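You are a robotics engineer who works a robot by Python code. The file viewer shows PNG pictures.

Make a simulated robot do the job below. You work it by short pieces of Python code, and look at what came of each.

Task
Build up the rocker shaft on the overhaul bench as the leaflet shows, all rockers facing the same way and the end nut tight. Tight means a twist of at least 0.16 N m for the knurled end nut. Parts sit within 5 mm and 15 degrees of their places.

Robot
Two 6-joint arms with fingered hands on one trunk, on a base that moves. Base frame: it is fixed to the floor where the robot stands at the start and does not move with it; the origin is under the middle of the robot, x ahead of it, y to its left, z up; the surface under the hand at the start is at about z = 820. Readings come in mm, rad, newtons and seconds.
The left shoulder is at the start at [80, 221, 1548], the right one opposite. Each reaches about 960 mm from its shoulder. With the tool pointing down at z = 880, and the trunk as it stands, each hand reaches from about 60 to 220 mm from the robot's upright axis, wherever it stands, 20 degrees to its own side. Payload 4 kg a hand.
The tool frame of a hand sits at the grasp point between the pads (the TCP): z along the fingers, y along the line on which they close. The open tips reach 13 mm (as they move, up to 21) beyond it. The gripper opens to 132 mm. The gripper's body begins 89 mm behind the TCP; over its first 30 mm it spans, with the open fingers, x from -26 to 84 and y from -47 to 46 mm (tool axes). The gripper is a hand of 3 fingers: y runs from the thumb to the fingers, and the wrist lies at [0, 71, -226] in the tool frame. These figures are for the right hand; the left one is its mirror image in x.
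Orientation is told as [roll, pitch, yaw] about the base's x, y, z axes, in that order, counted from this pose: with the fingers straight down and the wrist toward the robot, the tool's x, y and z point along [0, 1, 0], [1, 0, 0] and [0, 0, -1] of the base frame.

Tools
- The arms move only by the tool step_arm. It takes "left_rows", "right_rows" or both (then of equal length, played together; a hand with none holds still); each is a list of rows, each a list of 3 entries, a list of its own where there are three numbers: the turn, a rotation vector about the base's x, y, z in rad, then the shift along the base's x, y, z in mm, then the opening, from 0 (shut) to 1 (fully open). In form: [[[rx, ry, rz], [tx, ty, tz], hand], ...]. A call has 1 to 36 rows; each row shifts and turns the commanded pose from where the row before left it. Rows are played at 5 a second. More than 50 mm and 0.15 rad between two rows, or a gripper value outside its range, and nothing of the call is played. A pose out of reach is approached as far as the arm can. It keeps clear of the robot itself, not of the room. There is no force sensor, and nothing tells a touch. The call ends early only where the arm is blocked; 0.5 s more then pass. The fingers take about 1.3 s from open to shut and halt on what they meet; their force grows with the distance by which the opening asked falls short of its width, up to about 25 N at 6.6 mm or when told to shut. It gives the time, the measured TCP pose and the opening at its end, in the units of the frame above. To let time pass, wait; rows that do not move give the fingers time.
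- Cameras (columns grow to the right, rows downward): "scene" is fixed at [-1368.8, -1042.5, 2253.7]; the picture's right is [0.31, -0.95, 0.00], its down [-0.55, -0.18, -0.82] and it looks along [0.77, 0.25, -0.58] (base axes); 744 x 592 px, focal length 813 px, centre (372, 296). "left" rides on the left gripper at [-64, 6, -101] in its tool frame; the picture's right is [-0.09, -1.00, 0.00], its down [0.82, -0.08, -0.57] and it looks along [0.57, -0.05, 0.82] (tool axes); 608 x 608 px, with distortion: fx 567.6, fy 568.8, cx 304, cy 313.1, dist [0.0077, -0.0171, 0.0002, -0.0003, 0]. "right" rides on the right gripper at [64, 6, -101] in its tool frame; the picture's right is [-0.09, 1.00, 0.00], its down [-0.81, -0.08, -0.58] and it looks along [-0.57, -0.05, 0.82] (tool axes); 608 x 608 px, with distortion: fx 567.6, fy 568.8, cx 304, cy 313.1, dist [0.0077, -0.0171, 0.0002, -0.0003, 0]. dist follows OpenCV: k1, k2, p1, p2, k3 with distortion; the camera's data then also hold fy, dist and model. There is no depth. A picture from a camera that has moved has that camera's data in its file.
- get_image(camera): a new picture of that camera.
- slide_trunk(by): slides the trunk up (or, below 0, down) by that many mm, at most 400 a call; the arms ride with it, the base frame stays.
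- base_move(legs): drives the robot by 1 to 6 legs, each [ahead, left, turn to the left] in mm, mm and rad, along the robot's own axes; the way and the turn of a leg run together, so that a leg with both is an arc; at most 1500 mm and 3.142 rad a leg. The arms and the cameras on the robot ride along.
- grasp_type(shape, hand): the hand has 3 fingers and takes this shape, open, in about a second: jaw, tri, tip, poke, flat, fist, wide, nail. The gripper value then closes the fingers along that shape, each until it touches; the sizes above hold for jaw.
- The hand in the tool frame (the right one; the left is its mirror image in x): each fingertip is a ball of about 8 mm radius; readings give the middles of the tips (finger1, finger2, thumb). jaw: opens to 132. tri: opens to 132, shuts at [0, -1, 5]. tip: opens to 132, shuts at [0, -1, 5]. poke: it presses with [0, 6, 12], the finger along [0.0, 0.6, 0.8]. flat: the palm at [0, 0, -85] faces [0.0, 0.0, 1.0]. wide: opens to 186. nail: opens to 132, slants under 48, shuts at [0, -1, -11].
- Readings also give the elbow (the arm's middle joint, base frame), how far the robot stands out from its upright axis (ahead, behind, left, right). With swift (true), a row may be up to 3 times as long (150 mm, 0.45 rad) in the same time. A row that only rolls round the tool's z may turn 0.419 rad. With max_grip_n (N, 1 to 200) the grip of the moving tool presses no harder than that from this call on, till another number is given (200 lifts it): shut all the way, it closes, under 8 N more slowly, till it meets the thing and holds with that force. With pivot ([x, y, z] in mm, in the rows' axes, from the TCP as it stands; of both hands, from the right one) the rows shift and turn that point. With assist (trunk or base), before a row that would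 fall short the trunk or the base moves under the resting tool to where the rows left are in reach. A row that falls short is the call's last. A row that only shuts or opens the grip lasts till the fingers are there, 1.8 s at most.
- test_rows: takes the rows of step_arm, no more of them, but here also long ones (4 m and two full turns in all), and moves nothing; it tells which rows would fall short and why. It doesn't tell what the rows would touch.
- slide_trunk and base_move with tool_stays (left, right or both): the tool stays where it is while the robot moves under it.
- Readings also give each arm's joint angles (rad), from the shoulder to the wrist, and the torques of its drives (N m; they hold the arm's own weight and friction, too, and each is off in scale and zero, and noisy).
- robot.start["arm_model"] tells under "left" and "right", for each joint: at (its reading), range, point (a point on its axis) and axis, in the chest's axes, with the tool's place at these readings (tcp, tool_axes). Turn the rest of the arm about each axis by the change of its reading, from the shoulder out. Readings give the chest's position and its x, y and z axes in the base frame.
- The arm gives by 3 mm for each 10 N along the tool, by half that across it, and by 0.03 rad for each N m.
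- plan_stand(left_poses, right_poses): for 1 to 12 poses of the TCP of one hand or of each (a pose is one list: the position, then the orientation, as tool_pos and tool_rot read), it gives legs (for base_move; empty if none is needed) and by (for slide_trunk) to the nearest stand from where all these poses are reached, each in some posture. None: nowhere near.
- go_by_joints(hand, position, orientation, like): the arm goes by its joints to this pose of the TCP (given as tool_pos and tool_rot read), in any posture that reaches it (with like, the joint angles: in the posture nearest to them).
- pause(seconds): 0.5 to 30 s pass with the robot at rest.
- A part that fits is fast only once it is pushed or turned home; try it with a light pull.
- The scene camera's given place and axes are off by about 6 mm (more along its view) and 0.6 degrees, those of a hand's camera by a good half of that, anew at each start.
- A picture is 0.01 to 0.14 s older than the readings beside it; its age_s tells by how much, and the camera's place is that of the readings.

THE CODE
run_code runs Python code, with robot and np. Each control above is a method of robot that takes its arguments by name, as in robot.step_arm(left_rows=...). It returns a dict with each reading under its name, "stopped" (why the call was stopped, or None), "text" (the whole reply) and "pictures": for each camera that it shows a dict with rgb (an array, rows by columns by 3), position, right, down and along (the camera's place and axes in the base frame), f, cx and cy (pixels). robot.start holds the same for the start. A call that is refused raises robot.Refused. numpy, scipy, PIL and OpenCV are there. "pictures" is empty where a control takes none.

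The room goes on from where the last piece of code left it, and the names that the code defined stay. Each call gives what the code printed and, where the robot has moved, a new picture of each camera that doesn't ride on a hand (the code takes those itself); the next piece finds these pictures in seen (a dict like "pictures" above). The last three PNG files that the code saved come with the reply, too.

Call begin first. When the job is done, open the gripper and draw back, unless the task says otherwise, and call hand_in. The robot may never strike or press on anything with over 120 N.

Request:
begin()

```text
The code runs in /workdir/runs/start0.
time: 0.0
left_tool_pos: [562.0, -72.6, 985.8]
left_tool_rot: [0.002, 0.003, -0.001]
left_opening: 131.8
left_shape: jaw
left_fingertips: [[-12.0, 73.8, 4.8], [12.1, 74.1, 4.8], [-0.3, -74.8, 3.5]]
left_joint angles: [-0.489, 0.787, 0.0, 0.611, 0.339, -2.011, 0.536]
left_joint torques: [1.21, 18.64, -0.87, 6.5, 0.69, -0.44, 0.15]
left_elbow: [337.5, 83.0, 1311.4]
right_tool_pos: [728.8, -222.3, 1051.5]
right_tool_rot: [0.001, -0.498, -0.001]
right_opening: 132.2
right_shape: jaw
right_fingertips: [[11.8, 73.9, 5.1], [-11.5, 73.9, 5.2], [0.4, -75.0, 3.6]]
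right_joint angles: [0.0, 0.639, 0.0, 1.091, 0.0, -1.925, 0.0]
right_joint torques: [-0.35, 19.32, -0.09, 4.74, -0.03, 0.07, -0.06]
right_elbow: [334.7, -221.1, 1267.2]
trunk travel left (down, up): [-801.0, 39.0]
robot x, y, heading: [1.9, -4.5, 0.003]
stands out: [807.0, 290.0, 316.0, 294.0]
chest position: [5.9, -1.3, 1548.9]
chest axes: [[1.0, 0.0, -0.0035], [0.0, 1.0, 0.0008], [0.0035, -0.0008, 1.0]]
at 0 s; pictures: scene
```

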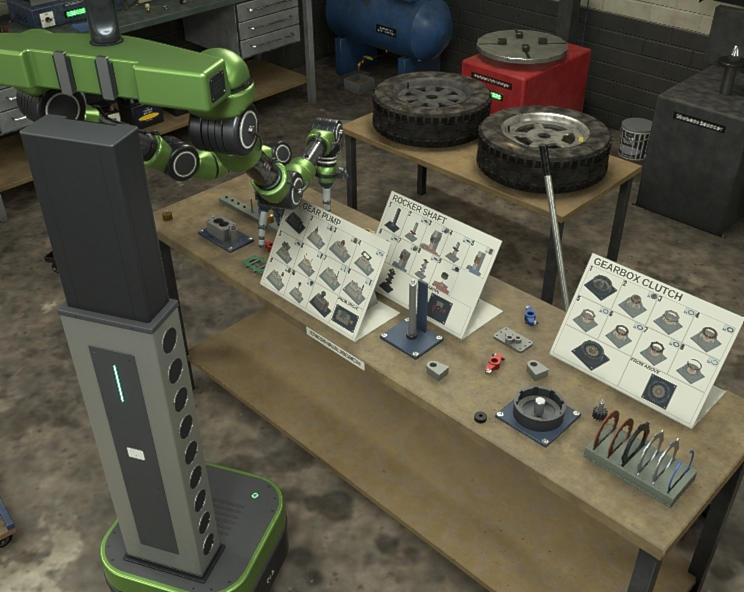

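```python
from PIL import Image
import cv2, json
print(robot.start.keys())
print(robot.start['arm_model'])
def save(p,name,scale=1,crop=None):
    im=Image.fromarray(np.asarray(p['rgb']).astype('uint8'))
    if crop: im=im.crop(crop)
    if scale!=1: im=im.resize((int(im.width*scale),int(im.height*scale)),Image.LANCZOS)
    im.save(name)
def pic(c):
    r=robot.get_image(camera=c)
    return r['pictures'][c]
s=pic('scene'); l=pic('left'); r=pic('right')
print({k:v for k,v in r.items() if k!='rgb'})
save(s,'s.png',4,(360,180,600,440)); save(l,'l.png'); save(r,'r.png')
```

```text
dict_keys(['stopped', 'text', 'time', 'left_tool_pos', 'left_tool_rot', 'left_opening', 'left_shape', 'left_fingertips', 'left_joint angles', 'left_joint torques', 'left_elbow', 'right_tool_pos', 'right_tool_rot', 'right_opening', 'right_shape', 'right_fingertips', 'right_joint angles', 'right_joint torques', 'right_elbow', 'trunk travel left (down, up)', 'robot x, y, heading', 'stands out', 'chest position', 'chest axes', 'pictures', 'arm_model'])
{'left': {'at': [-0.48869, 0.78627, 0.0, 0.61156, 0.33877, -2.01044, 0.53617], 'range': [[-1.8675, 1.8675], [-1.15192, 2.16421], [0.0, 0.0], [0.03491, 2.56563], [-2.86234, 2.86234], [-2.00713, 2.00713], [-3.00197, 3.00197]], 'point': [[74.2, 222.2, 103.8], [74.5, 222.1, 0.2], [145.1, 184.7, -79.0], [333.4, 84.8, -236.8], [423.0, 37.2, -292.7], [625.5, -70.4, -331.9], [580.8, -70.4, -385.8]], 'axis': [[-0.0035, 0.0008, 1.0], [-0.4694, -0.883, -0.0009], [0.0, 0.0, 0.0], [-0.4694, -0.883, -0.0009], [-0.8704, 0.4625, 0.1686], [-0.3934, -0.8594, 0.3267], [0.6383, 0.0005, 0.7698]], 'slides': [False, False, False, False, False, False, False], 'tcp': [556.1, -70.6, -557.9], 'tool_axes': [[0.0002, 1.0, -0.0008], [1.0, -0.0002, 0.0058], [0.0058, -0.0008, -1.0]]},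 'right': {'at': [0.0, 0.63931, 0.0, 1.09101, 0.0, -1.92597, 0.0], 'range': [[-1.8675, 1.8675], [-1.15192, 2.16421], [0.0, 0.0], [0.03491, 2.56563], [-2.86234, 2.86234], [-2.00713, 2.00713], [-3.00197, 3.00197]], 'point': [[74.2, -219.4, 104.2], [74.5, -219.5, 0.6], [142.0, -219.6, -89.5], [329.7, -219.8, -276.8], [443.8, -219.8, -296.5], [673.3, -219.8, -258.8], [660.0, -219.8, -327.5]], 'axis': [[0.0035, -0.0008, -1.0], [0.0, -1.0, 0.0008], [0.0, 0.0, 0.0], [0.0, -1.0, 0.0008], [0.9867, 0.0001, 0.1623], [0.0, -1.0, 0.0009], [-0.191, -0.0009, -0.9816]], 'slides': [False, False, False, False, False, False, False], 'tcp': [720.8, -220.0, -490.4], 'tool_axes': [[0.0001, 1.0, -0.0009], [0.8747, 0.0004, 0.4847], [0.4847, -0.0008, -0.8747]]}}
{'position': array([ 684.9, -157. , 1143.1]), 'right': array([ 0.875 , -0.0945,  0.4748]), 'down': array([-0.3418, -0.8152,  0.4676]), 'along': array([ 0.3428, -0.5715, -0.7456]), 'f': 567.6, 'cx': 304.0, 'cy': 313.1, 'fy': 568.8, 'dist': array([ 0.0077, -0.0171,  0.0002, -0.0003,  0.    ]), 'model': 'radial', 'age_s': 0.034}
at 0 s; pictures: s.png, l.png, r.png
```

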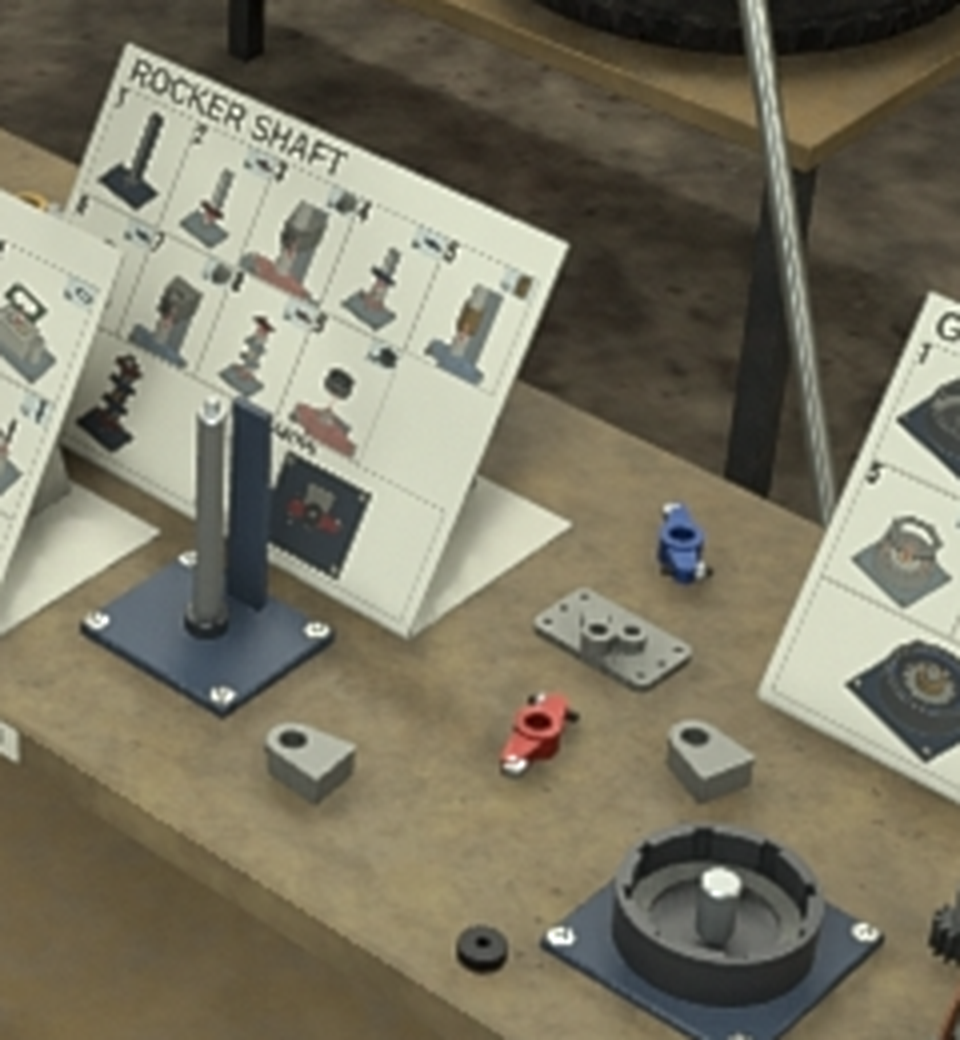

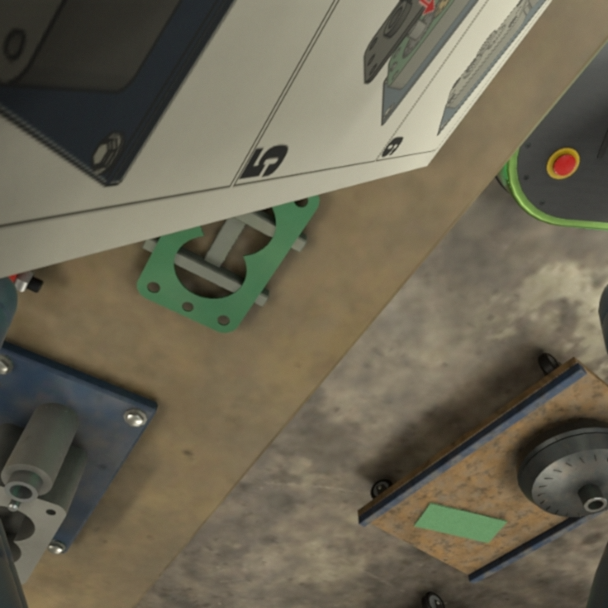

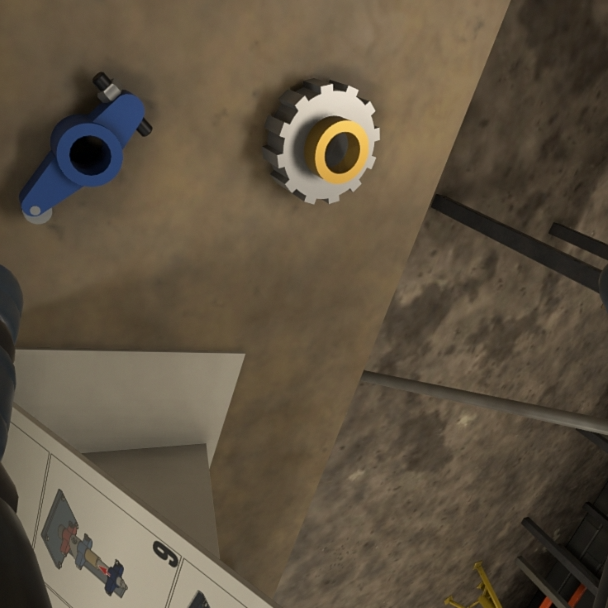

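```python
from scipy.spatial.transform import Rotation as Rot
def ray(p,u,v):
    if 'dist' in p and p.get('dist') is not None:
        K=np.array([[p['f'],0,p['cx']],[0,p.get('fy',p['f']),p['cy']],[0,0,1]])
        x,y=cv2.undistortPoints(np.array([[[u,v]]],float),K,np.array(p['dist'],float))[0,0]
    else:
        x=(u-p['cx'])/p['f']; y=(v-p['cy'])/p['f']
    d=np.array(p['along'])+x*np.array(p['right'])+y*np.array(p['down'])
    return np.array(p['position'],float),d/np.linalg.norm(d)
def bp(p,u,v,z=820):
    o,d=ray(p,u,v); return o+d*(z-o[2])/d[2]
def proj(p,X):
    X=np.atleast_2d(np.array(X,float))-np.array(p['position'])
    c=np.stack([X@np.array(p['right']),X@np.array(p['down']),X@np.array(p['along'])],1)
    x=c[:,0]/c[:,2]; y=c[:,1]/c[:,2]
    if p.get('dist') is not None:
        k1,k2,p1,p2,k3=p['dist']; r2=x*x+y*y; f=1+k1*r2+k2*r2*r2+k3*r2**3
        x,y=x*f+2*p1*x*y+p2*(r2+2*x*x), y*f+p1*(r2+2*y*y)+2*p2*x*y
    return np.stack([p['cx']+p['f']*x,p['cy']+p.get('fy',p['f'])*y],1)
def tri(obs):
    A=np.zeros((3,3));b=np.zeros(3)
    for p,u,v in obs:
        o,d=ray(p,u,v); M=np.eye(3)-np.outer(d,d); A+=M;b+=M@o
    X=np.linalg.solve(A,b)
    return X,[np.round(proj(p,X)[0]-[u,v],1) for p,u,v in obs]
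np.set_printoptions(precision=2,suppress=True,linewidth=160)
s0=s
for n,(u,v) in dict(shaft=(412,338),ped1=(437,372),ped2=(537,372),red=(494,365),blue=(530,318),nut=(480,418),plate=(513,341),clutch=(538,418),c1=(658,554),c2=(160,228),rl1=(462,339),rl2=(502,311),gp1=(357,341),gp2=(262,288),gp3=(399,313),gc=(550,353),gc2=(690,428),brass=(167,218),pump=(226,238),red2=(268,246),far1=(744,437),far2=(490,275)).items():
    print(n,bp(s,u,v))
print(bp(r,88,155,835),bp(r,330,145,840))
save(s,'s.png',4,(140,140,400,360))
save(s,'s2.png',2,None)
```

```text
shaft [ 388.04 -584.81  820.  ]
ped1 [ 267.35 -689.03  820.  ]
ped2 [ 351.29 -944.56  820.  ]
red [ 343.89 -828.99  820.  ]
blue [ 586.86 -887.62  820.  ]
nut [ 129.92 -835.82  820.  ]
plate [ 463.92 -859.48  820.  ]
clutch [ 175.41 -974.28  820.  ]
c1 [ -154.52 -1276.99   820.  ]
c2 [704.59 408.34 820.  ]
rl1 [ 427.86 -720.62  820.  ]
rl2 [ 595.45 -803.13  820.  ]
gp1 [ 326.45 -441.01  820.  ]
gp2 [482.62 -76.96 820.  ]
gp3 [ 490.55 -515.7   820.  ]
gc [ 442.98 -966.32  820.  ]
gc2 [  257.55 -1337.49   820.  ]
brass [773.11 420.33 820.  ]
pump [715.77 162.19 820.  ]
red2 [713.18   6.17 820.  ]
far1 [  266.31 -1463.28   820.  ]
far2 [ 773.18 -731.09  820.  ]
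[ 715.57 -247.21  835.  ] [ 855.04 -274.79  840.  ]
at 0 s; pictures: s.png, s2.png
```

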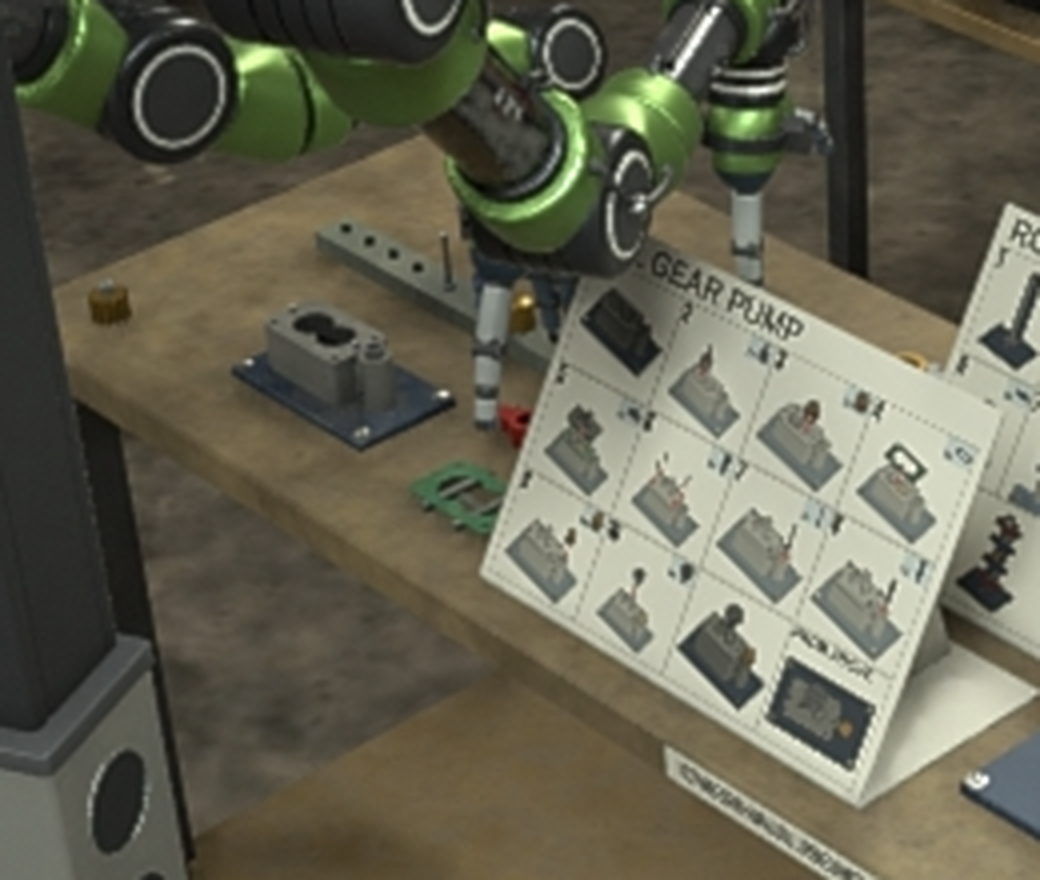

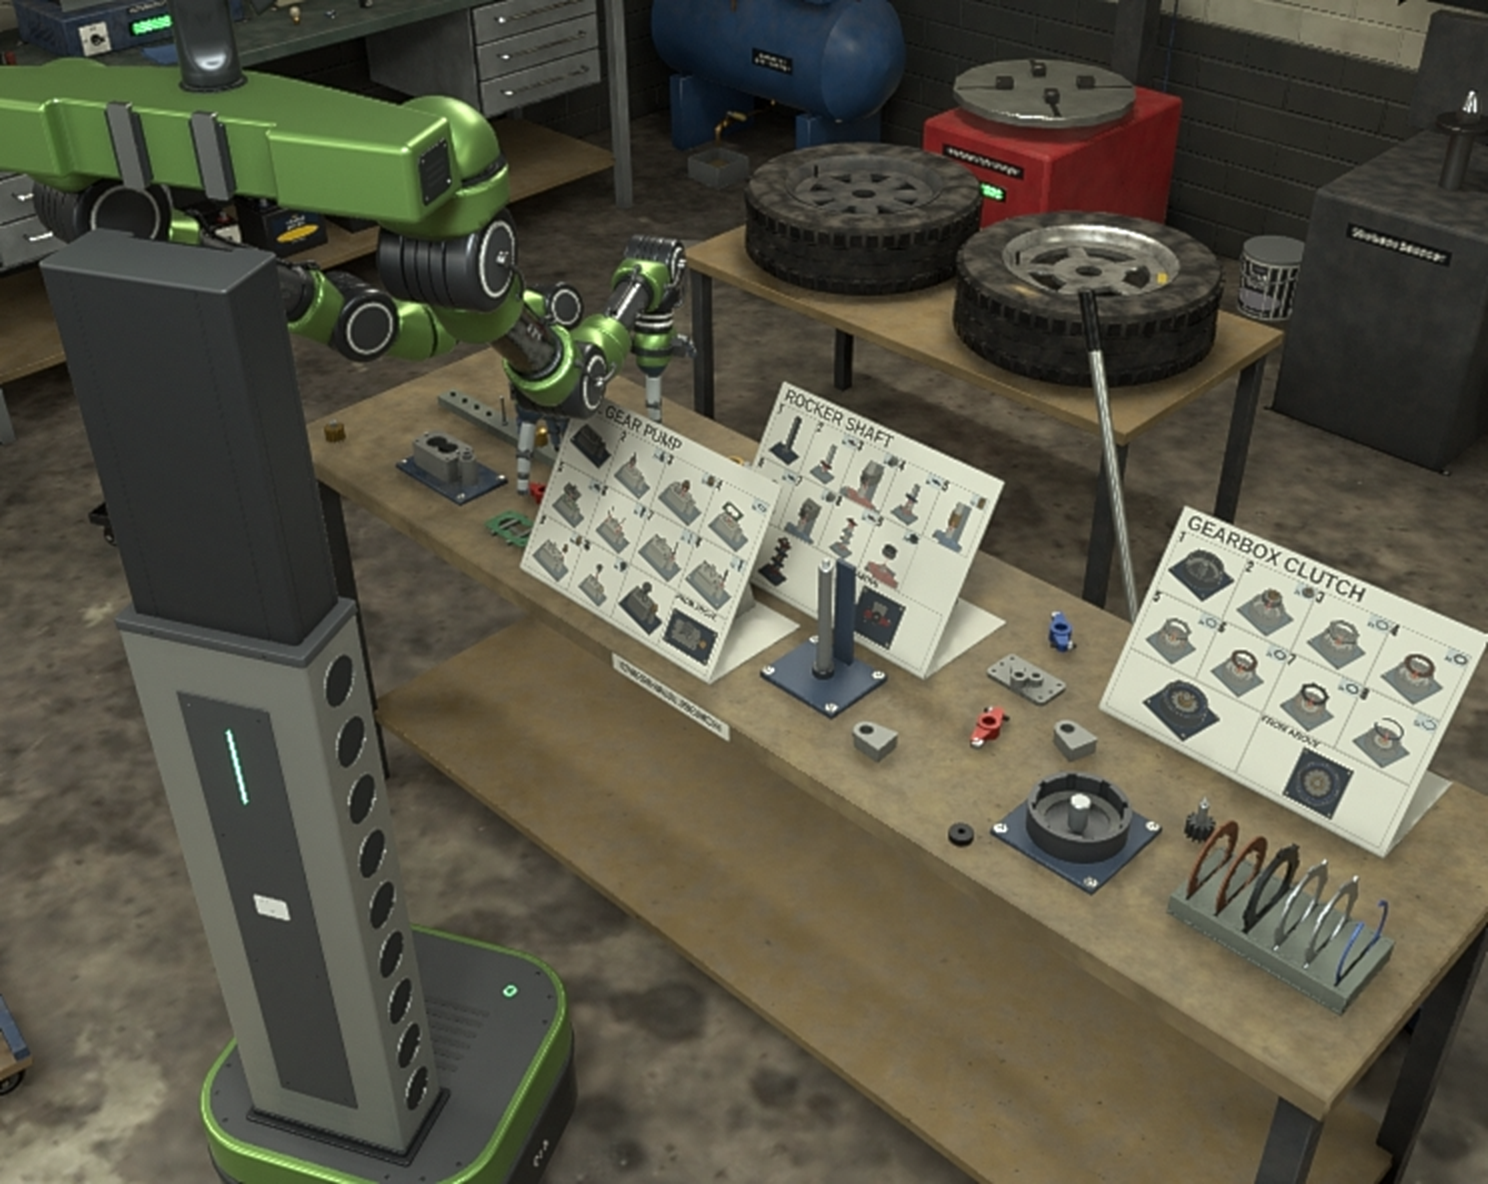

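```python
TH=-0.471
eu=np.array([np.cos(TH),np.sin(TH),0]); ew=np.array([-np.sin(TH),np.cos(TH),0]); ez=np.array([0,0,1.])
B=np.stack([eu,ew,ez],1)
def tob(X): return np.array(X)@B
def fromb(X): return B@np.array(X,float)
def bpw(p,u,v,w):
    o,d=ray(p,u,v); return o+d*(w-o@ew)/(d@ew)
for n,(b,t) in dict(gp=((356,341),(391,240)),rs=((462,339),(502,241)),gc=((551,353),(592,253)),shaft=((412,338),(412.5,281))).items():
    Xb=bp(s,*b); print(n,tob(Xb),tob(bpw(s,*t,Xb@ew)))
print(tob(bp(s,260,284)), tob(bp(s,391,191,1050)))
for uv in [(497,175),(520,212),(560,224),(607,228),(563,163),(540,115)]:
    print(uv,bp(l,*uv,280),bp(l,*uv,220))
print('edge',tob(bp(l,135,607)),tob(bp(l,607,55)),tob(bp(r,510,0)),tob(bp(r,275,600)))
for uv in [(284,495),(250,465),(270,540),(215,590),(103,545)]:
    print(uv,bp(s,*uv,280))
R0=np.array([[0,1,0],[1,0,0],[0,0,-1.]]).T
def rpy2R(a): return Rot.from_euler('xyz',a).as_matrix()@R0
def R2rpy(R): return Rot.from_matrix(R@R0.T).as_euler('xyz')
AM=robot.start['arm_model']
def fk(h,q,full=False):
    m=AM[h]; R=np.eye(3); t=np.zeros(3); pts=[]
    for i in range(7):
        a=np.array(m['axis'][i]); p=np.array(m['point'][i])
        pts.append(R@p+t)
        if i==2: continue
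        Ri=Rot.from_rotvec(a/np.linalg.norm(a)*(q[i]-m['at'][i])).as_matrix()
        t=t+R@(p-Ri@p); R=R@Ri
    P=R@np.array(m['tcp'])+t; Rt=R@np.array(m['tool_axes']).T
    return (P,Rt,pts) if full else (P,Rt)
print(fk('left',robot.start['left_joint angles']))
print(tob(robot.start['left_tool_pos']),tob(robot.start['right_tool_pos']))
```

```text
gp [ 489.02 -242.87  820.  ] [ 625.7  -242.87 1094.6 ]
rs [ 708.27 -448.    820.  ] [ 852.4  -448.   1082.62]
gc [ 835.2  -662.04  820.  ] [ 963.88 -662.04 1090.05]
shaft [ 611.16 -345.05  820.  ] [ 604.81 -345.05 1018.9 ]
[474.23 171.93 820.  ] [ 888.68   10.97 1050.  ]
(497, 175) [252.61 154.57 280.  ] [229.12 176.19 220.  ]
(520, 212) [200.05 209.55 280.  ] [172.66 235.26 220.  ]
(560, 224) [131.3  223.65 280.  ] [ 98.79 250.4  220.  ]
(607, 228) [ 55.12 223.5  280.  ] [ 16.95 250.24 220.  ]
(563, 163) [161.46 127.66 280.  ] [131.19 147.28 220.  ]
(540, 115) [217.9   63.61 280.  ] [191.84  78.46 220.  ]
edge [423.3  650.25 820.  ] [429.16 108.77 820.  ] [1003.46  266.33  820.  ] [1017.72 -321.29  820.  ]
(284, 495) [ 167.2  -249.25  280.  ]
(250, 465) [248.01 -95.1  280.  ]
(270, 540) [  -2.73 -277.47  280.  ]
(215, 590) [-205.15 -201.35  280.  ]
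(103, 545) [-171.66  179.8   280.  ]
(array([ 556.08,  -70.86, -557.6 ]), array([[ 0.  ,  1.  ,  0.01],
       [ 1.  , -0.  , -0.  ],
       [-0.  ,  0.01, -1.  ]]))
[533.75 190.33 985.8 ] [ 750.32  132.62 1051.5 ]
at 0 s; pictures: none, as the robot has not moved
```

```python
ST=dict(robot.start)
GR={'left':1.0,'right':1.0}
def upd(res):
    for k,v in res.items():
        if k!='pictures': ST[k]=v
    return res
def pose(h): return np.array(ST[h+'_tool_pos'],float), rpy2R(ST[h+'_tool_rot'])
def mkrows(P0,Ra,P1,Rb,g,step=30,rstep=0.1,n=None):
    d=np.array(P1,float)-P0; rv=Rot.from_matrix(Rb@Ra.T).as_rotvec()
    if n is None: n=max(1,int(np.ceil(max(np.linalg.norm(d)/step,np.linalg.norm(rv)/rstep))))
    return [[list(map(float,rv/n)),list(map(float,d/n)),float(g)] for _ in range(n)]
def show(h=None):
    for hh in ([h] if h else ['left','right']):
        print(hh,'pos',np.array(ST[hh+'_tool_pos']),'bench',tob(ST[hh+'_tool_pos']),'rot',ST[hh+'_tool_rot'],'open',ST[hh+'_opening'],'q',ST[hh+'_joint angles'])
    print('t',ST['time'],'stopped',ST['stopped'],'base',ST['robot x, y, heading'],'chest',ST['chest position'])
Pl,Rl=pose('left'); Pr,Rr=pose('right')
lr=mkrows(Pl,Rl,Pl+[-20,30,220],rpy2R([0,-0.8,0]),1,n=10)
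rr=mkrows(Pr,Rr,Pr+[0,0,170],rpy2R([0,-0.9,0]),1,n=10)
t=robot.test_rows(left_rows=lr,right_rows=rr)
print(t['text'])
```

```text
left hand would fall short: row 1, 2, 3, 4, 5, 6, 7, 8, 9, 10 (row 1: joint 5 at its end (1 is at the shoulder); short by 21.0 mm and 0.07 rad; no clear posture reaches the last pose from here; it does with the base -200.0 mm ahead and 0.0 to the left; it does with the tool turned by [0.0, -0.262, 0.0] rad about the base axes; with assist the robot looks for a place from which the rows are in reach)
left fingertips at the last pose, as now bent (base frame): [[596.0, -53.0, 1257.0], [596.0, -29.0, 1257.0], [492.0, -41.0, 1151.0]]
right fingertips at the last pose, as now bent (base frame): [[777.0, -209.0, 1278.0], [777.0, -233.0, 1278.0], [683.0, -221.0, 1162.0]]
at 0 s; pictures: scene
```

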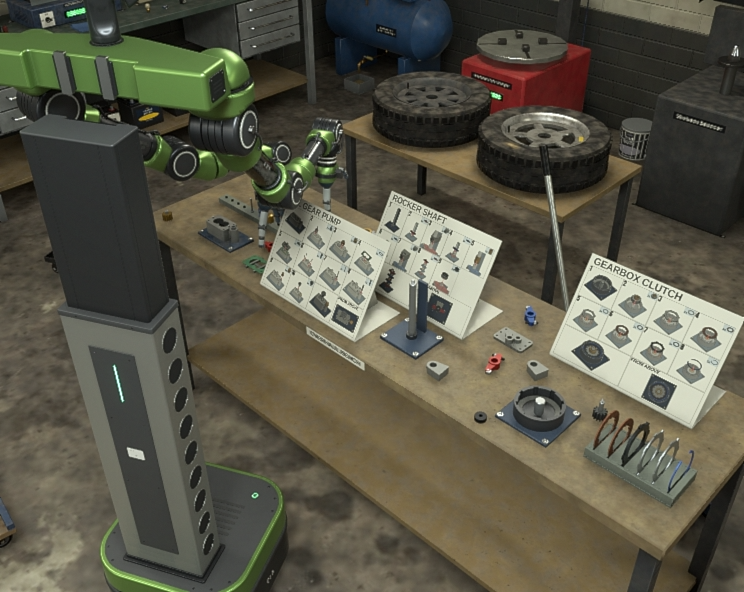

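```python
from scipy.optimize import least_squares
IDX=[0,1,3,4,5,6]
def chest():
    return np.array(ST['chest position'],float), np.array(ST['chest axes'],float).T
def _rot(a,th):
    x,y,z=a; c=np.cos(th); s_=np.sin(th); C=1-c
    return np.array([[c+x*x*C,x*y*C-z*s_,x*z*C+y*s_],[y*x*C+z*s_,c+y*y*C,y*z*C-x*s_],[z*x*C-y*s_,z*y*C+x*s_,c+z*z*C]])
AX={h:[np.array(a)/max(np.linalg.norm(a),1e-9) for a in AM[h]['axis']] for h in AM}
PT={h:[np.array(a) for a in AM[h]['point']] for h in AM}
def fkj(h,q):
    m=AM[h]; R=np.eye(3); t=np.zeros(3); pts=[]; axs=[]
    for i in range(7):
        p=PT[h][i]; pts.append(R@p+t); axs.append(R@AX[h][i])
        if i==2: continue
        Ri=_rot(AX[h][i],q[i]-m['at'][i]); t=t+R@(p-Ri@p); R=R@Ri
    return R@np.array(m['tcp'])+t, R@np.array(m['tool_axes']).T, np.array(pts), np.array(axs)
def ik(h,P,R,q0=None,ch=None,it=60):
    cp,cR=ch if ch is not None else chest()
    Pc=cR.T@(np.array(P,float)-cp); Rc=cR.T@R
    q=np.array(ST[h+'_joint angles'] if q0 is None else q0,float)
    rg=np.array(AM[h]['range'])
    for k in range(it):
        p,r_,pts,axs=fkj(h,q)
        e=np.r_[(Pc-p)/300,Rot.from_matrix(Rc@r_.T).as_rotvec()]
        if np.linalg.norm(e)<3e-4: break
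        J=np.array([np.r_[np.cross(axs[i],p-pts[i])/300,axs[i]] for i in IDX]).T
        dq=np.linalg.solve(J.T@J+1e-3*np.eye(6),J.T@e)
        dq*=min(1,0.4/max(abs(dq).max(),1e-9))
        q[IDX]+=dq
        q=np.clip(q,rg[:,0],rg[:,1])
    mar=np.min(np.minimum(q-rg[:,0],rg[:,1]-q)[IDX])
    return q,float(np.linalg.norm(e)*300),float(mar)
for p_ in [0,-0.1,-0.2,-0.3,-0.5,-0.8,-1.1]:
    print(p_,[ (dz,np.round(ik('left',Pl+[0,0,dz],rpy2R([0,p_,0]))[1:],2).tolist()) for dz in [0,50,100,150,220]])
print(ik('left',Pl+[-20,30,220],rpy2R([0,-1.1,0])))
print(ik('right',Pr+[0,0,170],rpy2R([0,-.9,0])))
for x in range(0,800,100): print(x,ik('right',[x*.94,-x*.34,880],rpy2R([0,0,-0.35])))
```

```text
0 [(0, [0.02, 0.03]), (50, [65.17, 0.0]), (100, [126.02, 0.0]), (150, [180.2, 0.0]), (220, [243.5, 0.0])]
-0.1 [(0, [0.0, 0.0]), (50, [61.88, 0.0]), (100, [118.94, 0.0]), (150, [172.95, 0.0]), (220, [240.58, 0.0])]
-0.2 [(0, [0.0, 0.02]), (50, [50.82, 0.0]), (100, [105.99, 0.0]), (150, [160.41, 0.0]), (220, [233.1, 0.0])]
-0.3 [(0, [0.02, 0.05]), (50, [34.47, 0.0]), (100, [88.3, 0.0]), (150, [142.94, 0.0]), (220, [220.04, 0.0])]
-0.5 [(0, [0.0, 0.16]), (50, [0.0, 0.03]), (100, [41.7, 0.0]), (150, [95.16, 0.0]), (220, [175.37, 0.0])]
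-0.8 [(0, [0.0, 0.41]), (50, [0.0, 0.27]), (100, [0.0, 0.13]), (150, [1.97, 0.0]), (220, [75.38, 0.0])]
-1.1 [(0, [0.0, 0.71]), (50, [0.07, 0.57]), (100, [0.0, 0.43]), (150, [0.0, 0.29]), (220, [0.0, 0.11])]
(array([-0.73,  0.18,  0.  ,  2.07, -0.28, -1.93,  0.59]), 0.0009322476732621577, 0.07909747781807908)
(array([ 0.  ,  0.52,  0.  ,  1.69,  0.  , -2.01, -0.  ]), 1.9261134659343218, 0.0)
0 (array([-1.64, -0.47,  0.  ,  1.88,  0.69, -1.18,  1.8 ]), 0.0009015941576610989, 0.22551322752166292)
100 (array([-1.11, -0.51,  0.  ,  1.9 ,  0.7 , -1.5 ,  1.38]), 0.019489625790710407, 0.5026440921673967)
200 (array([-0.64, -0.42,  0.  ,  1.85,  0.59, -1.82,  1.02]), 0.006956864873331754, 0.18914811893148276)
300 (array([-0.34, -0.24,  0.  ,  1.72,  0.47, -2.01,  0.77]), 0.01297070010297396, 0.00152261309141144)
400 (array([-0.17, -0.02,  0.  ,  1.51,  0.37, -2.01,  0.6 ]), 29.46413022305952, 0.0)
500 (array([-0.06,  0.23,  0.  ,  1.19,  0.29, -2.01,  0.46]), 21.252175754565634, 0.0)
600 (array([ 0.01,  0.6 ,  0.  ,  0.61,  0.22, -1.88,  0.33]), 0.028631534636235488, 0.13160807308639821)
700 (array([ 0.06,  0.76,  0.  ,  0.43,  0.17, -1.85,  0.27]), 61.97676882397789, 0.15426915022798626)
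at 0 s; pictures: none, as the robot has not moved
```

```python
lr=mkrows(Pl,Rl,Pl+[-15,25,0],rpy2R([0,-0.35,0]),1,n=4)+mkrows(Pl+[-15,25,0],rpy2R([0,-0.35,0]),Pl+[-40,70,230],rpy2R([0,-1.25,0]),1,n=10)
rr=mkrows(Pr,Rr,Pr+[0,0,180],rpy2R([0,-1.05,0]),1,n=14)
t=robot.test_rows(left_rows=lr,right_rows=rr)
print(t['text'])
print(tob(bp(l,431,160,822)))
if 'would fall short' not in t['text']:
    upd(robot.step_arm(left_rows=lr,right_rows=rr)); show()
    l=pic('left'); r=pic('right'); save(l,'l.png'); save(r,'r.png')
```

```text
left hand would fall short: row 1, 2, 3, 4, 5, 6, 7, 8, 9, 10, 11, 12, 13, 14 (row 1: joint 5 at its end (1 is at the shoulder); short by 6.0 mm and 0.07 rad; another posture of the arm reaches the last pose; with assist the robot looks for a place from which the rows are in reach)
left fingertips at the last pose, as now bent (base frame): [[549.0, -13.0, 1286.0], [549.0, 11.0, 1286.0], [501.0, -1.0, 1145.0]]
right fingertips at the last pose, as now bent (base frame): [[768.0, -209.0, 1296.0], [768.0, -233.0, 1296.0], [693.0, -221.0, 1167.0]]
[464.6  185.99 822.  ]
at 0 s; pictures: scene
```

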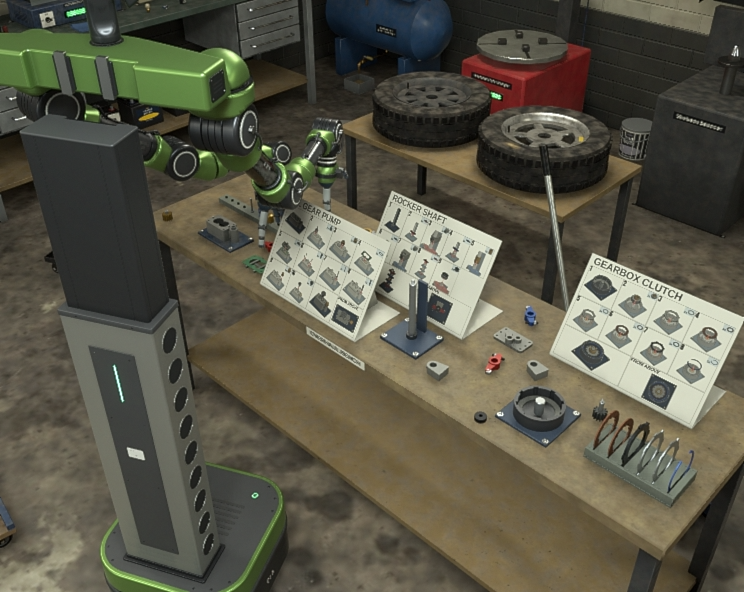

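```python
A=Pl+[-5,25,-25]
lr=mkrows(Pl,Rl,Pl+[0,5,-15],Rl,1,n=1)+mkrows(Pl+[0,5,-15],Rl,A,rpy2R([0,-0.5,0]),1,n=4)+mkrows(A,rpy2R([0,-0.5,0]),Pl+[-40,70,230],rpy2R([0,-1.35,0]),1,n=10)
rr=mkrows(Pr,Rr,Pr+[0,0,180],rpy2R([0,-1.05,0]),1,n=15)
t=robot.test_rows(left_rows=lr,right_rows=rr)
print(t['text'])
if 'would fall short' not in t['text']:
    upd(robot.step_arm(left_rows=lr,right_rows=rr)); show()
    l=pic('left'); r=pic('right'); save(l,'l.png'); save(r,'r.png')
```

```text
every row is in reach
left fingertips at the last pose, as now bent (base frame): [[542.0, -13.0, 1289.0], [542.0, 11.0, 1289.0], [509.0, -1.0, 1143.0]]
right fingertips at the last pose, as now bent (base frame): [[768.0, -209.0, 1295.0], [768.0, -233.0, 1295.0], [693.0, -221.0, 1166.0]]
left pos [ 522.8   -1.2 1216.6] bench [ 466.42  236.17 1216.6 ] rot [-0.011, -1.353, 0.005] open 131.8 q [-0.75, -0.051, 0.0, 2.227, -0.426, -1.653, 0.595]
right pos [ 726.4 -221.9 1233.6] bench [ 748.    131.89 1233.6 ] rot [-0.006, -1.051, 0.007] open 132.2 q [0.0, 0.433, 0.0, 1.813, -0.003, -1.892, -0.003]
t 4.3 stopped None base [1.9, -4.5, 0.003] chest [3.7, -0.9, 1549.0]
at 4 s; pictures: scene, l.png, r.png
```

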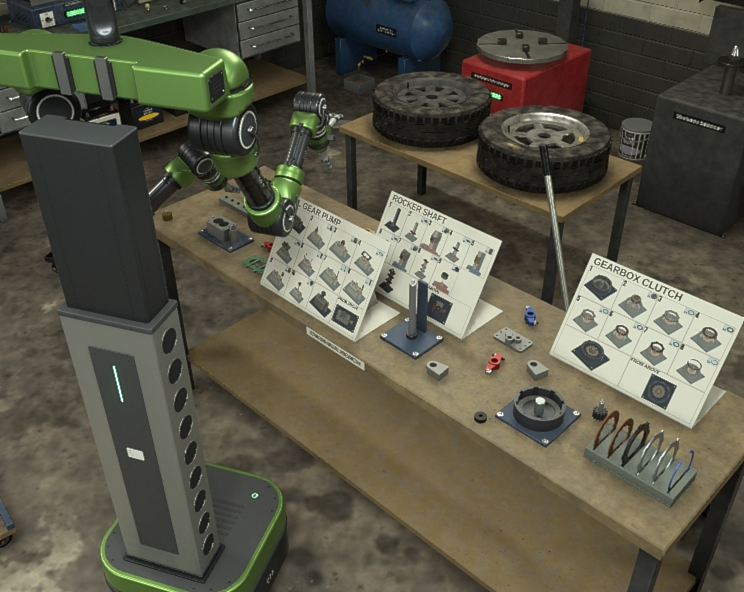

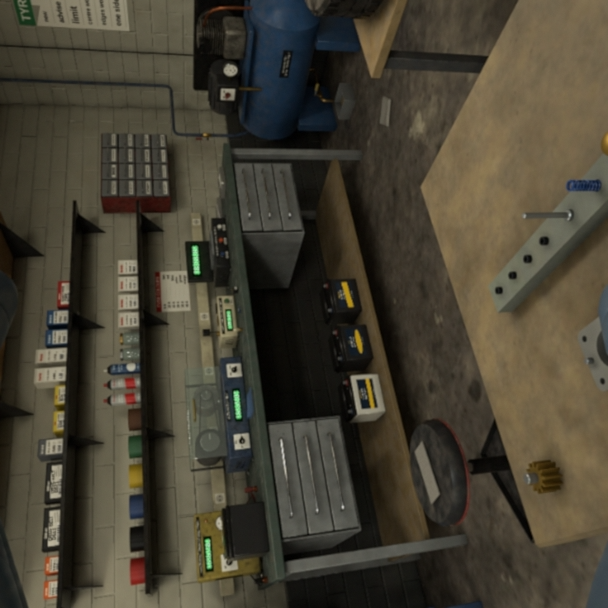

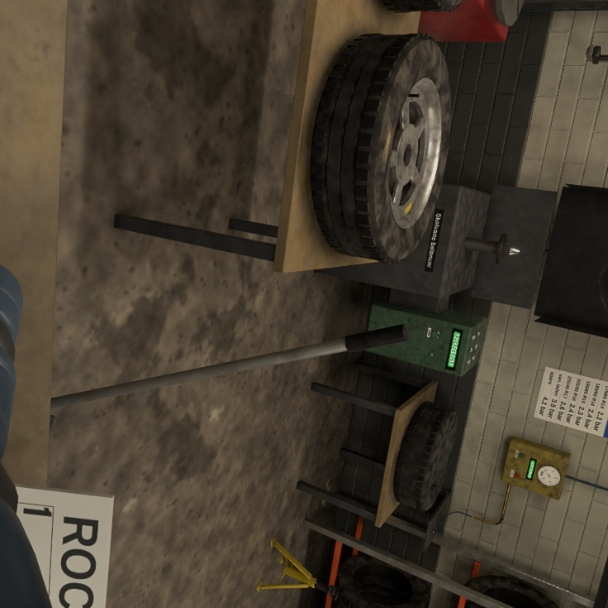

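```python
print(ST['left_elbow'],ST['right_elbow'])
upd(robot.base_move(legs=[[0,0,-0.474],[-20,-200,0]])); show(); print(ST['text'][-400:])
l=pic('left'); r=pic('right'); save(l,'l.png'); save(r,'r.png')
```

```text
[94.6, 208.9, 1172.6] [271.8, -220.2, 1222.6]
left pos [ 357.7 -406.5 1216.2] bench [ 503.21 -199.92 1216.2 ] rot [-0.013, -1.349, -0.468] open 131.8 q [-0.75, -0.051, 0.0, 2.227, -0.426, -1.653, 0.595]
right pos [ 438.2 -697.2 1233.8] bench [ 706.86 -422.44 1233.8 ] rot [-0.008, -1.049, -0.465] open 132.2 q [0.0, 0.433, 0.0, 1.813, -0.002, -1.892, -0.003]
t 8.2 stopped None base [-106.3, -170.8, -0.474] chest [-104.8, -169.2, 1548.1]
 1.813, -0.002, -1.892, -0.003]
right_joint torques: [-0.2, 15.97, -0.03, 4.93, -0.03, 0.46, -0.08]
right_elbow: [32.2, -490.0, 1222.7]
trunk travel left (down, up): [-801.0, 39.0]
robot x, y, heading: [-106.3, -170.8, -0.474]
stands out: [778.0, 290.0, 323.0, 292.0]
chest position: [-104.8, -169.2, 1548.1]
chest axes: [[0.8904, -0.4553, -0.0024], [0.4553, 0.8904, -0.0003], [0.0023, -0.0009, 1.0]]
at 8 s; pictures: scene, l.png, r.png
```

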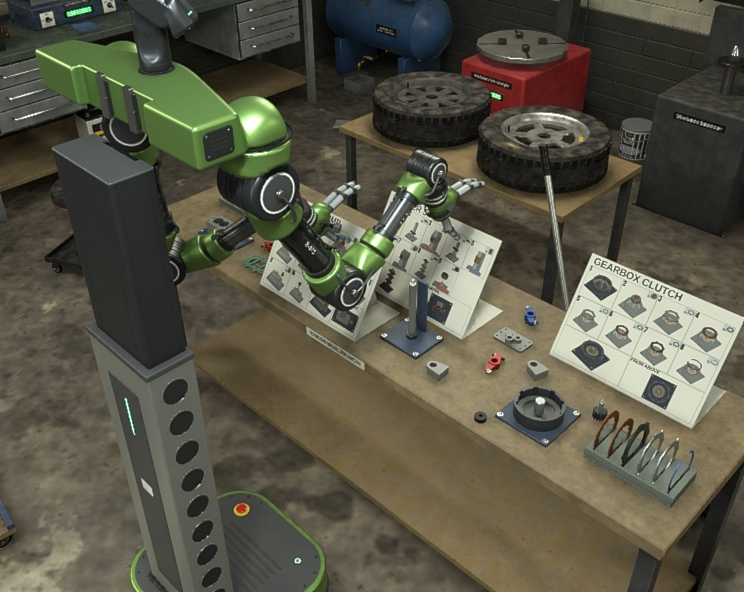

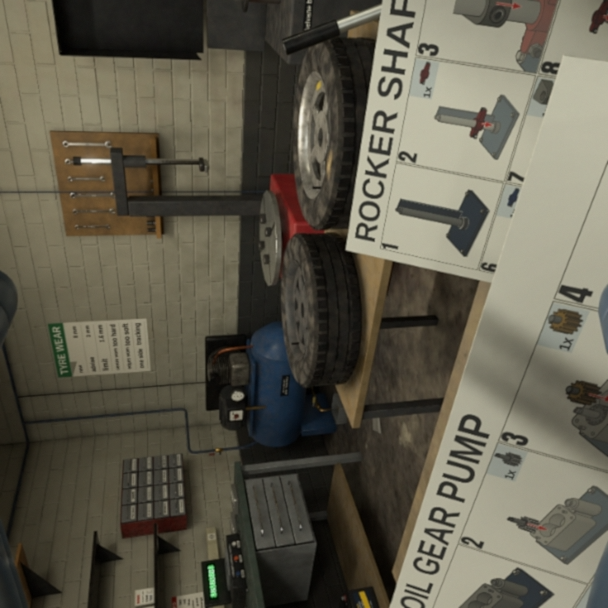

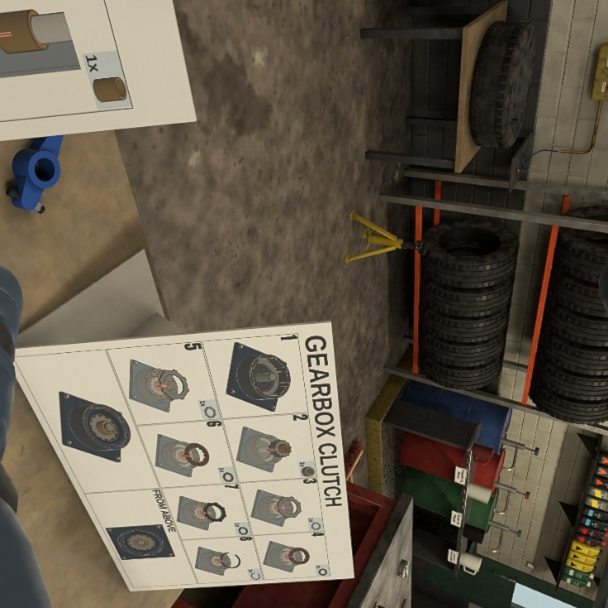

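```python
def Rside(h,az,al):
    az=np.radians(az); al=np.radians(al)
    d=np.cos(az)*eu+np.sin(az)*ew
    z=np.sin(al)*d-np.cos(al)*ez; x=np.cos(al)*d+np.sin(al)*ez
    if h=='left': x=-x
    return np.stack([x,np.cross(z,x),z],1)
def path(h,wps,step=30,rstep=0.1,g=None):
    P,R=pose(h); rows=[]
    for wp in wps:
        P1=fromb(wp[0]) if wp[0] is not None else P; R1=wp[1] if wp[1] is not None else R
        rows+=mkrows(P,R,P1,R1,GR[h] if g is None else g,step,rstep); P,R=P1,R1
    return rows
def test(h,rows):
    t=robot.test_rows(**{h+'_rows':rows[:36]})['text']
    return 'would fall short' not in t, t
def play(h,rows,**kw):
    for i in range(0,len(rows),36):
        ok,t=test(h,rows[i:i+36])
        if not ok: print('NOT PLAYED',t); return False
        res=upd(robot.step_arm(**{h+'_rows':rows[i:i+36]},**kw))
        if res['stopped']: print('STOPPED',res['stopped']); return False
    return True
def go(h,*wps,step=30,rstep=0.1,**kw):
    return play(h,path(h,wps,step,rstep),**kw)
def chk(h,*wps,q0=None,ch=None,start=None,verbose=True):
    P,R=pose(h) if start is None else (fromb(start[0]),start[1]); q=np.array(ST[h+'_joint angles']) if q0 is None else q0
    worst=0;mm=9;mj=0
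    for wp in wps:
        P1=fromb(wp[0]); R1=wp[1]
        for row in mkrows(P,R,P1,R1,1,25,0.08):
            P=P+row[1]; R=Rot.from_rotvec(row[0]).as_matrix()@R
            q2,e,m=ik(h,P,R,q,ch); mj=max(mj,abs(q2-q).max()); q=q2; worst=max(worst,e); mm=min(mm,m)
        if verbose:
            cp,cR=ch if ch is not None else chest()
            pts=fkj(h,q)[2]@cR.T+cp
            print(np.round(wp[0]),'q',q,'err %.1f mar %.2f maxjump %.2f'%(worst,mm,mj),'elbow',np.round(tob(pts[3])),'wrist',np.round(tob(pts[5])))
    return q,worst,mm
chk('right',([600,-400,1220],Rside('right',0,65)),([660,-260,1180],Rside('right',0,65)))
chk('left',([480,100,1216],pose('left')[1]))
```

```text
[ 600 -400 1220] q [ 0.15 -0.03  0.    2.13  0.91 -1.23  1.06] err 0.0 mar 0.12 maxjump 0.07 elbow [  86. -423. 1173.] wrist [ 396. -471. 1315.]
[ 660 -260 1180] q [-0.22  0.1   0.    1.86  0.67 -0.89  1.22] err 0.0 mar 0.12 maxjump 0.07 elbow [ 133. -402. 1180.] wrist [ 456. -331. 1275.]
[ 480  100 1216] q [ 0.35 -0.3   0.    2.45  0.22 -1.53 -0.3 ] err 0.0 mar 0.09 maxjump 0.10 elbow [ -13.   -3. 1179.] wrist [ 276.  102. 1335.]
at 8 s; pictures: none, as the robot has not moved
```

```python
go('left',([500,80,1216],None))
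go('right',([620,-400,1230],Rside('right',0,65)),([660,-250,1180],Rside('right',0,65)))
show()
r=pic('right'); save(r,'r.png',2)
```

```text
left pos [ 481.3 -156.  1215.1] bench [ 499.68   79.39 1215.1 ] rot [-0.012, -1.351, -0.464] open 131.8 q [0.253, -0.278, 0.0, 2.431, 0.159, -1.517, -0.215]
right pos [ 474.3 -522.3 1180.8] bench [ 659.66 -250.2  1180.8 ] rot [1.135, -0.004, -2.044] open 132.2 q [-0.251, 0.103, 0.0, 1.868, 0.625, -0.874, 1.253]
t 16.6 stopped None base [-106.3, -170.7, -0.474] chest [-105.5, -169.9, 1548.3]
at 17 s; pictures: scene, r.png
```

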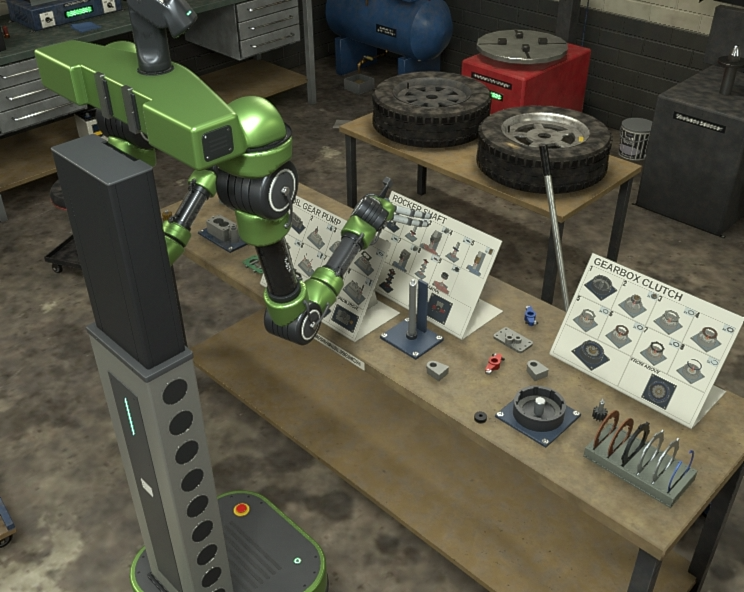

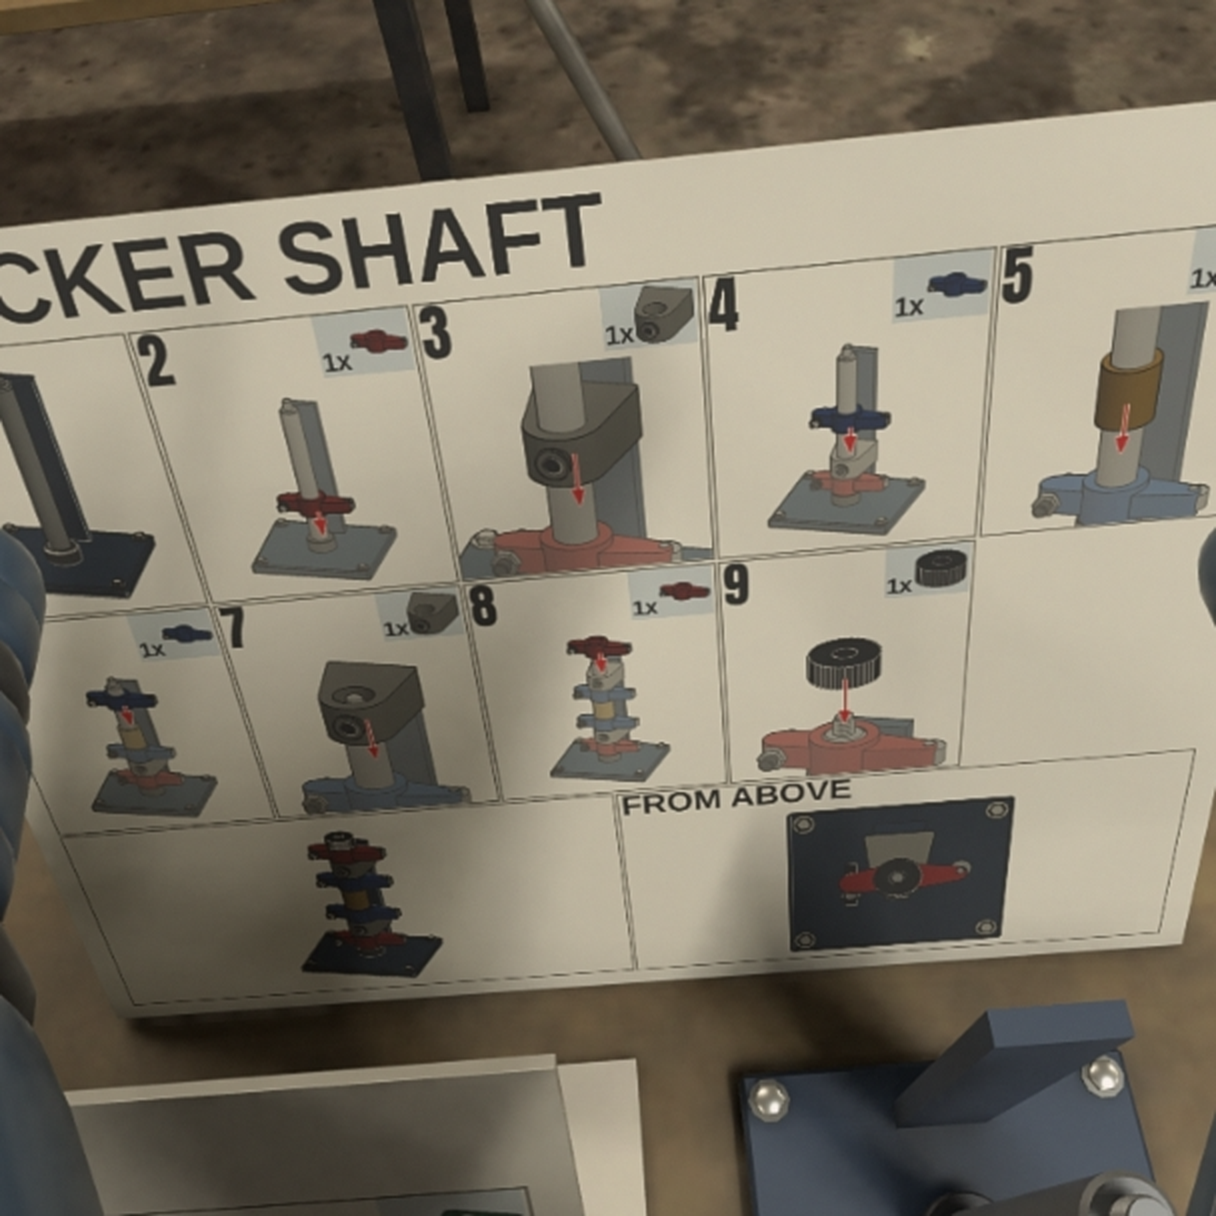

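```python
VL1=r
save(r,'a.png',7,(380,380,520,490))
save(r,'b.png',7,(130,400,240,500))
go('right',([640,-340,1150],Rside('right',0,45)))
r=pic('right'); save(r,'r.png',2); V1=r; show('right')
```

```text
right pos [ 416.5 -592.9 1151. ] bench [ 640.19 -339.34 1151.  ] rot [0.791, 0.007, -2.039] open 132.2 q [-0.021, 0.159, 0.0, 1.895, 0.717, -1.325, 1.382]
t 18.2 stopped None base [-106.3, -170.7, -0.474] chest [-105.7, -170.0, 1548.3]
at 18 s; pictures: scene, a.png, b.png, r.png
```

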